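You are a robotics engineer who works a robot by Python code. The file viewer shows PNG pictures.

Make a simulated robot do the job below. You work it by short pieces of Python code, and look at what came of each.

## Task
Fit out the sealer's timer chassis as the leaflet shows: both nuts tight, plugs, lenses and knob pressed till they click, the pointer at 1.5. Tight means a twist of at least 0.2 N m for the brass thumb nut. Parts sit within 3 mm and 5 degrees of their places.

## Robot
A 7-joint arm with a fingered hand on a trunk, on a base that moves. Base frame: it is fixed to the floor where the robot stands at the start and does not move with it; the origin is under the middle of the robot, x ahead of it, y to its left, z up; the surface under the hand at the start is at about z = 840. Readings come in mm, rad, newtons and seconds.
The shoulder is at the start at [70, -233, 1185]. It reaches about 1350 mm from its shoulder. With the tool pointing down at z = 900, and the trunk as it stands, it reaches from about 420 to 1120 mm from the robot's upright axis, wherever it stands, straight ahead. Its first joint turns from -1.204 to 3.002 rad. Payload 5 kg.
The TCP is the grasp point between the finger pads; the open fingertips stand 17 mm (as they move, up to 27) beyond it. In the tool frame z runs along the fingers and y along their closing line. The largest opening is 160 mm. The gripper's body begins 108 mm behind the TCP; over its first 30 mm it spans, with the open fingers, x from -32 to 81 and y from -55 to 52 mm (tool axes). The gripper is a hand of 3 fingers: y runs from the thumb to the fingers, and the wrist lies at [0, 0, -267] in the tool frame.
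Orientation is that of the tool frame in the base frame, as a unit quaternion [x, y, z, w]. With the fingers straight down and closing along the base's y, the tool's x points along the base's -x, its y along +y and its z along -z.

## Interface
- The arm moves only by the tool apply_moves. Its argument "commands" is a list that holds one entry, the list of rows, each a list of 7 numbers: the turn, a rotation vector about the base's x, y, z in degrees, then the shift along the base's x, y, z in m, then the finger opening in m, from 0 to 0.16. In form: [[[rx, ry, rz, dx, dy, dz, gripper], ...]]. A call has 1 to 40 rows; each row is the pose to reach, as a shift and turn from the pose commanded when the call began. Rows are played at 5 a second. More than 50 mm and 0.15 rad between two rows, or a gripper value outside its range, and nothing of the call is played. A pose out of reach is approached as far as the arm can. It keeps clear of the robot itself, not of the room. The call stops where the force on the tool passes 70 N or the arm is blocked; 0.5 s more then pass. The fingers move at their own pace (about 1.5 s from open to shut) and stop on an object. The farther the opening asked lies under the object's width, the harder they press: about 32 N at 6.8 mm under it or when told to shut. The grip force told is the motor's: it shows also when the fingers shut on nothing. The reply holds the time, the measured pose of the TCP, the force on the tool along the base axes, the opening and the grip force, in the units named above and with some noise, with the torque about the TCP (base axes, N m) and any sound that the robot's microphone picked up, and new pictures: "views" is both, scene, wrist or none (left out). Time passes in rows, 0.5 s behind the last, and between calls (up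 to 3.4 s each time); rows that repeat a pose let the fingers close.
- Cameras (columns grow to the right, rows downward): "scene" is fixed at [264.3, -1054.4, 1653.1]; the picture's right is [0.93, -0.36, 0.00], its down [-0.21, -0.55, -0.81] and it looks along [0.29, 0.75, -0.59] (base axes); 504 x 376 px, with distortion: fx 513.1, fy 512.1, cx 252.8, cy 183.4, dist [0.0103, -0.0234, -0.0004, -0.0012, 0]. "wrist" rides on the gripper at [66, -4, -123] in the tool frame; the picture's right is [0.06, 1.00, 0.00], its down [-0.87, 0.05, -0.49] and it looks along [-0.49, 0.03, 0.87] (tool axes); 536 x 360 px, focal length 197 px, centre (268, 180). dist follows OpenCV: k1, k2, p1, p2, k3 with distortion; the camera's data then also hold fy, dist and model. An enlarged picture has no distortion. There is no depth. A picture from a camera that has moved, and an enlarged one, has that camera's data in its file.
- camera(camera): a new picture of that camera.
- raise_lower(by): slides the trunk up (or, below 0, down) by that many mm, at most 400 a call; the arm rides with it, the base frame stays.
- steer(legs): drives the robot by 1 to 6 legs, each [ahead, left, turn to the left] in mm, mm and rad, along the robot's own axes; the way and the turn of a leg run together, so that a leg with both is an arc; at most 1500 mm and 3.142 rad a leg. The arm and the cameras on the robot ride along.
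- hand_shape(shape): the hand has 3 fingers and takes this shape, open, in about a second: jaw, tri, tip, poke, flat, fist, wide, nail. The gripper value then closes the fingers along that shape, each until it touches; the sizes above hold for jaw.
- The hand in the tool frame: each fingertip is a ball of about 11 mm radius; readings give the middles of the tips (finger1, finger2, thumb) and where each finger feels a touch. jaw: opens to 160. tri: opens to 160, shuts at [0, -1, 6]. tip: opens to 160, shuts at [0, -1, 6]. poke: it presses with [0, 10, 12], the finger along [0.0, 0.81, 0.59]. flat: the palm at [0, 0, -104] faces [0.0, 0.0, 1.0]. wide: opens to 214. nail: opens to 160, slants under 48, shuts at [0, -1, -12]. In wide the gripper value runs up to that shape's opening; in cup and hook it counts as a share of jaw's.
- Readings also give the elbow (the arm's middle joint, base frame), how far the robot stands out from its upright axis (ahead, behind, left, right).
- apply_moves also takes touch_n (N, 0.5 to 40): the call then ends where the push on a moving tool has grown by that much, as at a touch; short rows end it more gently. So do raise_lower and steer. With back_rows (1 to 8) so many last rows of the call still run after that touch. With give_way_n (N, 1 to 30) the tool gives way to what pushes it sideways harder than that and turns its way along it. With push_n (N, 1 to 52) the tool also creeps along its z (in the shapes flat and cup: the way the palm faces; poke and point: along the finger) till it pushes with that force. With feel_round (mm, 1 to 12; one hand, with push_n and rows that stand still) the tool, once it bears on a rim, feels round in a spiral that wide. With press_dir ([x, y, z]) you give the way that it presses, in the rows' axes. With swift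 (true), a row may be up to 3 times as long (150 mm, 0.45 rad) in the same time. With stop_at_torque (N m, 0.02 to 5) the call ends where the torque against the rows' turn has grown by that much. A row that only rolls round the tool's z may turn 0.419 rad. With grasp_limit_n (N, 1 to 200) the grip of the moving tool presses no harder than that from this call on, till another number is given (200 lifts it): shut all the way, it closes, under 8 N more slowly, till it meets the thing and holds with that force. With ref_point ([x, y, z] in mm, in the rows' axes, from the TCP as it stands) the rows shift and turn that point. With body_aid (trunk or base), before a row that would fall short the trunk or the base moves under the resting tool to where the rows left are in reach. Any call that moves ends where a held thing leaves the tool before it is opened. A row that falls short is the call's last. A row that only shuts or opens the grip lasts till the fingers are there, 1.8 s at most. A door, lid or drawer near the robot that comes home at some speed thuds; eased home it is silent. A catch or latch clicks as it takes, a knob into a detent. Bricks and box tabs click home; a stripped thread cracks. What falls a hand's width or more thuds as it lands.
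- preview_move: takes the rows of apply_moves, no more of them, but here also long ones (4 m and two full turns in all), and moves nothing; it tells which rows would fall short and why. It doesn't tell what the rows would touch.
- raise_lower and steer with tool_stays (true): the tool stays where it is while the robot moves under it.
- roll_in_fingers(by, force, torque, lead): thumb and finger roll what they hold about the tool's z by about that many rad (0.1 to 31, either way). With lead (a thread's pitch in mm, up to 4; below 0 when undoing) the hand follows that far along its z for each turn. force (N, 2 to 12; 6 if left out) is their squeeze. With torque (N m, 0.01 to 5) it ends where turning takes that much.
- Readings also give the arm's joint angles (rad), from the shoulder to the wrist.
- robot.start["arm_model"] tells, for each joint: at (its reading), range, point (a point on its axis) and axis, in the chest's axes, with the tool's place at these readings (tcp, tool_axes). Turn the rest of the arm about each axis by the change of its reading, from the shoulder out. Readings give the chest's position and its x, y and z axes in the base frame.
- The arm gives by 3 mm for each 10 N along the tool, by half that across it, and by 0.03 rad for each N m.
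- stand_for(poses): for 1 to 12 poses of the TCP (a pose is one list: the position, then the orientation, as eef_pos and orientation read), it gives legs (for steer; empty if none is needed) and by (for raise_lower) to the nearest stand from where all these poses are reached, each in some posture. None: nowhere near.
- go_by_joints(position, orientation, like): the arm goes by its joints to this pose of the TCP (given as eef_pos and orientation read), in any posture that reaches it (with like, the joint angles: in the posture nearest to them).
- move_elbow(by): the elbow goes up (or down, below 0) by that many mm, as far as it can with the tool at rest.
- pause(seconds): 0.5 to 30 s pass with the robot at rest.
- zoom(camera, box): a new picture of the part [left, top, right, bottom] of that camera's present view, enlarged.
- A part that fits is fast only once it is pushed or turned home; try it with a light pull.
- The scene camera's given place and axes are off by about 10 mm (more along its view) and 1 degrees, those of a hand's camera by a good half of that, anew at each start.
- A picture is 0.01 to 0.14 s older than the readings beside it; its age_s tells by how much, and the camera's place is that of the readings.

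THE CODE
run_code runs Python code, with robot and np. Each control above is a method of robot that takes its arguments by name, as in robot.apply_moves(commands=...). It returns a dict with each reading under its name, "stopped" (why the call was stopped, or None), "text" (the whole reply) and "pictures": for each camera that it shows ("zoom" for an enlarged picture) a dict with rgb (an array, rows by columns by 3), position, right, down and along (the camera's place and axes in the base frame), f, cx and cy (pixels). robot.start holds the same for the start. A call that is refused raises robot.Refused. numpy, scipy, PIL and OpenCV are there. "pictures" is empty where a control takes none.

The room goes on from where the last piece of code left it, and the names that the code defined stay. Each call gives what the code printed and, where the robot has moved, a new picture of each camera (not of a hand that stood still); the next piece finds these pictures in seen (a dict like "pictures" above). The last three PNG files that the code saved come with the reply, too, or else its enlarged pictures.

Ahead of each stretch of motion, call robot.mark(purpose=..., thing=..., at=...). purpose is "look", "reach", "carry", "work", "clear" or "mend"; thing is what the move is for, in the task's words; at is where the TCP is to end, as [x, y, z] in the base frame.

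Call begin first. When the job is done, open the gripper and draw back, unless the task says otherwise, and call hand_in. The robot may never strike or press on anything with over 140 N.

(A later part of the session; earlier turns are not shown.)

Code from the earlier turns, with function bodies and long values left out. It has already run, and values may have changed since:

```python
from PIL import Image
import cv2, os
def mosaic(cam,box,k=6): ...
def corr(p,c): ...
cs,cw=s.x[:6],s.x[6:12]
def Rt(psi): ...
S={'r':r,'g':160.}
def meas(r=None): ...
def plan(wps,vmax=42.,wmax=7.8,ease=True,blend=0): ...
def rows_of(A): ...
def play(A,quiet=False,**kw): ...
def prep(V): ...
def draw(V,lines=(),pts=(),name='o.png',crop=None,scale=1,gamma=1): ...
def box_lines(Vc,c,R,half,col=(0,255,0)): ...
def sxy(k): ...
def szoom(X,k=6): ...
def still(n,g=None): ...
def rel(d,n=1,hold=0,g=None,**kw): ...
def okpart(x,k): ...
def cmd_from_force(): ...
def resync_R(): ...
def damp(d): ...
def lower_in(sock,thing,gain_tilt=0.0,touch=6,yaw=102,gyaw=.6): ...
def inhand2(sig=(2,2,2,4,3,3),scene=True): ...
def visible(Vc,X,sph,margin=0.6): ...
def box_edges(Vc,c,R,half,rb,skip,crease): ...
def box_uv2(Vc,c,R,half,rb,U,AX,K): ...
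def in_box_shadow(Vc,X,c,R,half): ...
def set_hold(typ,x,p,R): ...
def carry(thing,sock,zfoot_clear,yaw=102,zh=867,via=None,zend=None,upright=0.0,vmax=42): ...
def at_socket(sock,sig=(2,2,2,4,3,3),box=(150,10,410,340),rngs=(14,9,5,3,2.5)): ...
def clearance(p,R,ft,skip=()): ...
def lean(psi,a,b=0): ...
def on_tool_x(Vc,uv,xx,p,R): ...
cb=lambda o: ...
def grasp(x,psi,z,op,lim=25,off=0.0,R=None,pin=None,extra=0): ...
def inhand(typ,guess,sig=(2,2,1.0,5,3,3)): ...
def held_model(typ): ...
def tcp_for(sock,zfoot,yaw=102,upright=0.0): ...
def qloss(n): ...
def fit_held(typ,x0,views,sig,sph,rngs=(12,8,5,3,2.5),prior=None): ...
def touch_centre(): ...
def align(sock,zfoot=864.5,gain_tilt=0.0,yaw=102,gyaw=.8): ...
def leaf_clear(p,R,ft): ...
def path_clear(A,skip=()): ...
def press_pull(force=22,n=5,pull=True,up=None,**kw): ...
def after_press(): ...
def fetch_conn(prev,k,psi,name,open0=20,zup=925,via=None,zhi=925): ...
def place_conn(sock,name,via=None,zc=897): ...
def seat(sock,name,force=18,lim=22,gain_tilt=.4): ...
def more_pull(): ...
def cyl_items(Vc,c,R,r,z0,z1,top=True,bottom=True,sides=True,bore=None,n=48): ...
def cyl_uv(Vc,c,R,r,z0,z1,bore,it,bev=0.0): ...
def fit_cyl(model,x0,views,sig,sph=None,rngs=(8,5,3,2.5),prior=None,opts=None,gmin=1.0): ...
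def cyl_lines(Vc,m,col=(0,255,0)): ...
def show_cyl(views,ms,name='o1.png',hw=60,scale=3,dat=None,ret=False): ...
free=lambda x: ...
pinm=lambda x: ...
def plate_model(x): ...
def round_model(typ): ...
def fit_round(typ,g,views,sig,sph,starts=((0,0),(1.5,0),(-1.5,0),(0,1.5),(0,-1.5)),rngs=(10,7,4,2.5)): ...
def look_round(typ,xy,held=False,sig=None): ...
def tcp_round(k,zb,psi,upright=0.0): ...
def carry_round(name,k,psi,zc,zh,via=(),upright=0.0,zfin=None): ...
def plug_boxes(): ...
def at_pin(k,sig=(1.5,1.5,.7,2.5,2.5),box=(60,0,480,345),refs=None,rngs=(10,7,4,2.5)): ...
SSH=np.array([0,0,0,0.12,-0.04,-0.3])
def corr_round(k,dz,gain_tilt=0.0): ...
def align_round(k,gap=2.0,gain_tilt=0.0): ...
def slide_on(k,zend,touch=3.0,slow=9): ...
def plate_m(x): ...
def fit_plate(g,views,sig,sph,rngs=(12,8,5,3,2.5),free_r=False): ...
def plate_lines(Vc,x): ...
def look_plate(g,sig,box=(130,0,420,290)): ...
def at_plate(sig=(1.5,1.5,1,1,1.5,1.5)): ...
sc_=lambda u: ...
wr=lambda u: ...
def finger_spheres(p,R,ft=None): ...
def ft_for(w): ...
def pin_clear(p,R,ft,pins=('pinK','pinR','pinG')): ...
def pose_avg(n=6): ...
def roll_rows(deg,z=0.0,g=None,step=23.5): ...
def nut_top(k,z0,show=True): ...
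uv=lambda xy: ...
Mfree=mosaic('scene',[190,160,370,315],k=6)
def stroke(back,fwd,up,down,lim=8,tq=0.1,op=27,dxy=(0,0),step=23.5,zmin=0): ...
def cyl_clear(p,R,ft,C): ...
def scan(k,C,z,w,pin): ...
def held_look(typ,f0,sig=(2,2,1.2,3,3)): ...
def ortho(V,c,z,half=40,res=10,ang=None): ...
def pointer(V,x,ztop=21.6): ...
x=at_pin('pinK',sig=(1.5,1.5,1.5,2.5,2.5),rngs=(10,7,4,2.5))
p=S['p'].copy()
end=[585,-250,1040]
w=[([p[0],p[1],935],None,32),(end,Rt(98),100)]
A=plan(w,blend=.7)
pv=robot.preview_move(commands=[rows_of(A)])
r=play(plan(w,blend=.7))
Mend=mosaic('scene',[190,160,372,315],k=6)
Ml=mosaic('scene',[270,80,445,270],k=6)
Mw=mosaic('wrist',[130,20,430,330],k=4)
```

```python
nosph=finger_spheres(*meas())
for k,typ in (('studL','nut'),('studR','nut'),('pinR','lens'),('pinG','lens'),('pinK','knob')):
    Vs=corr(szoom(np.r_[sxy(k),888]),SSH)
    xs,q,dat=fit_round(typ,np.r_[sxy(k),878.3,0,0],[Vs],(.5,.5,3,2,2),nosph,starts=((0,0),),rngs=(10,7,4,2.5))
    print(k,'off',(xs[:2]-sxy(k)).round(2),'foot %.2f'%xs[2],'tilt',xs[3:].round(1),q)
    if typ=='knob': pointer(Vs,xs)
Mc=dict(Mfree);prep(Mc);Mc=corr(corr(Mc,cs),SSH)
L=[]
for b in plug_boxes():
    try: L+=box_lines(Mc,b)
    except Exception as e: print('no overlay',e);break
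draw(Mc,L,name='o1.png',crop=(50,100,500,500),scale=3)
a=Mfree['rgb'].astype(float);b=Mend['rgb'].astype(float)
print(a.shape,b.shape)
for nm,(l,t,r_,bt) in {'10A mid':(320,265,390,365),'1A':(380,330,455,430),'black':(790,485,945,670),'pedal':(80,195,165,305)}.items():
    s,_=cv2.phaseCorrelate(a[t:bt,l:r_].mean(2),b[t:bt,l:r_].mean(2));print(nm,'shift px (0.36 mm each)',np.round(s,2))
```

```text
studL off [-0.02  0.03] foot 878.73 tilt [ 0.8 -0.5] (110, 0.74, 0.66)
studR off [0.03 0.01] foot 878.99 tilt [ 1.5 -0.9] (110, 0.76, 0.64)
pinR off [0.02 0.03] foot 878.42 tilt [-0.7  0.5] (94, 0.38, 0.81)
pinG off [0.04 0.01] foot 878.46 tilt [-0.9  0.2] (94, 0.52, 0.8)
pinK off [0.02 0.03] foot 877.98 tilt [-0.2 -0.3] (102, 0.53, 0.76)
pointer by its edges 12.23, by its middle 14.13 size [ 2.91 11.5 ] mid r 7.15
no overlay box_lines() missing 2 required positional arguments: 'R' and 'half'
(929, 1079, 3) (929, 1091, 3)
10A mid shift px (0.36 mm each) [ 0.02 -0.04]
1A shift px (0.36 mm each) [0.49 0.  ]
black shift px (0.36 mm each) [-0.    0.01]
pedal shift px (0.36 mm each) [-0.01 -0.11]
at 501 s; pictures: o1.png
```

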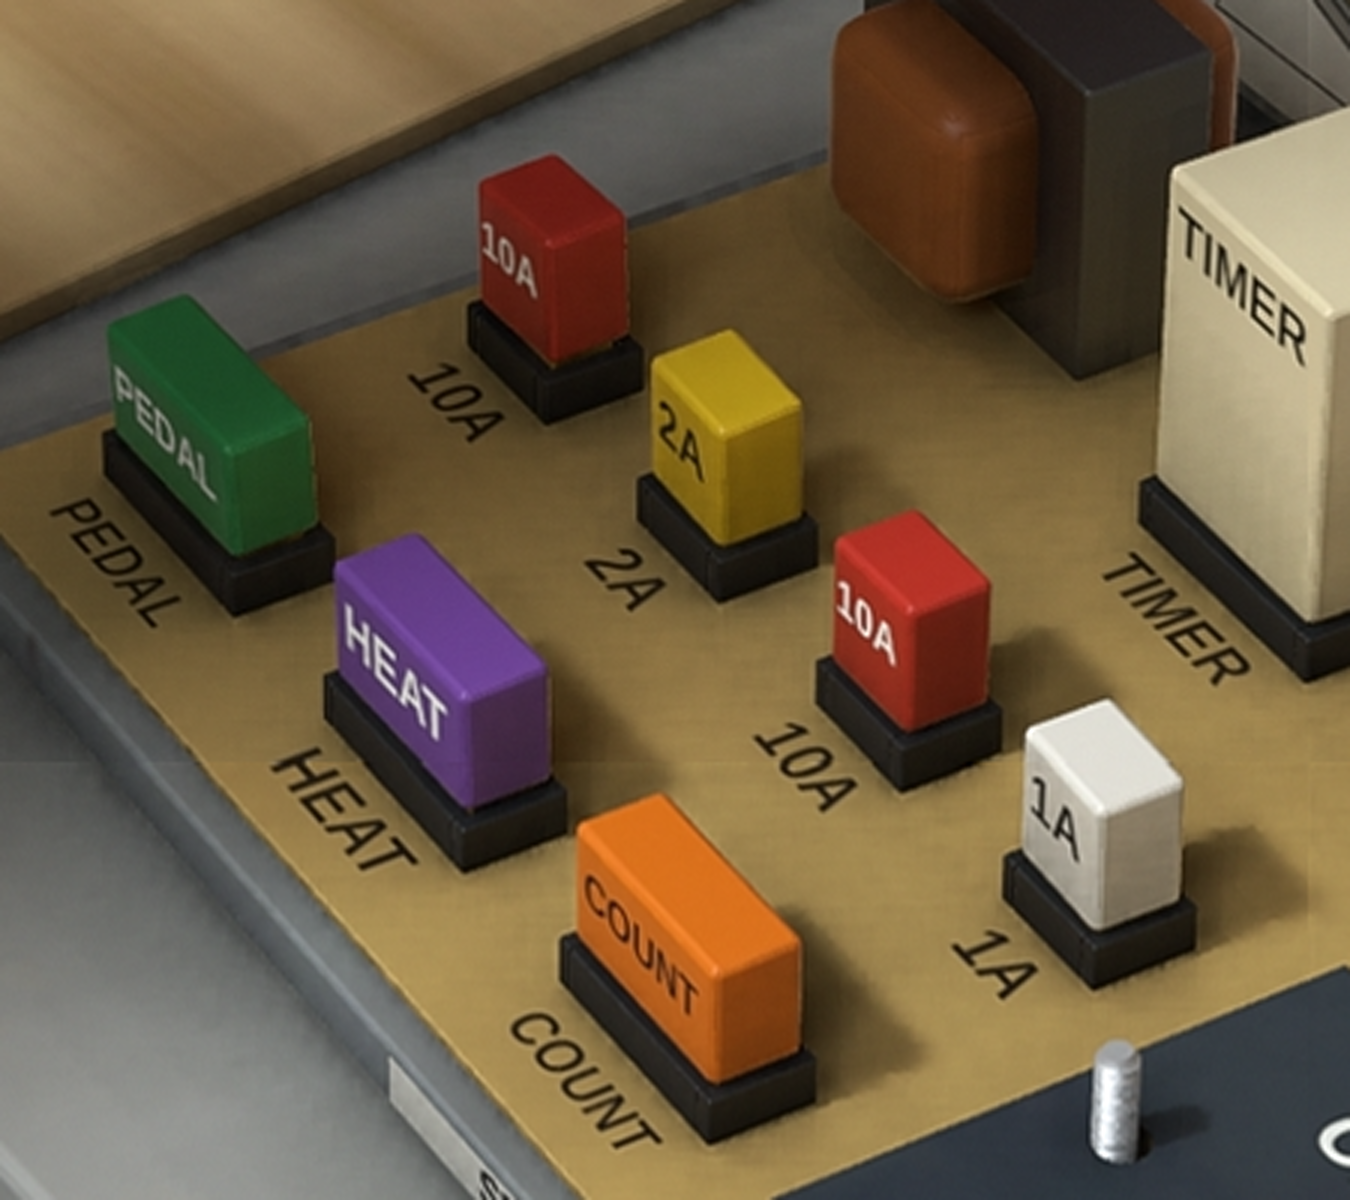

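Request:
hand_in()

```text
Handed in.
```

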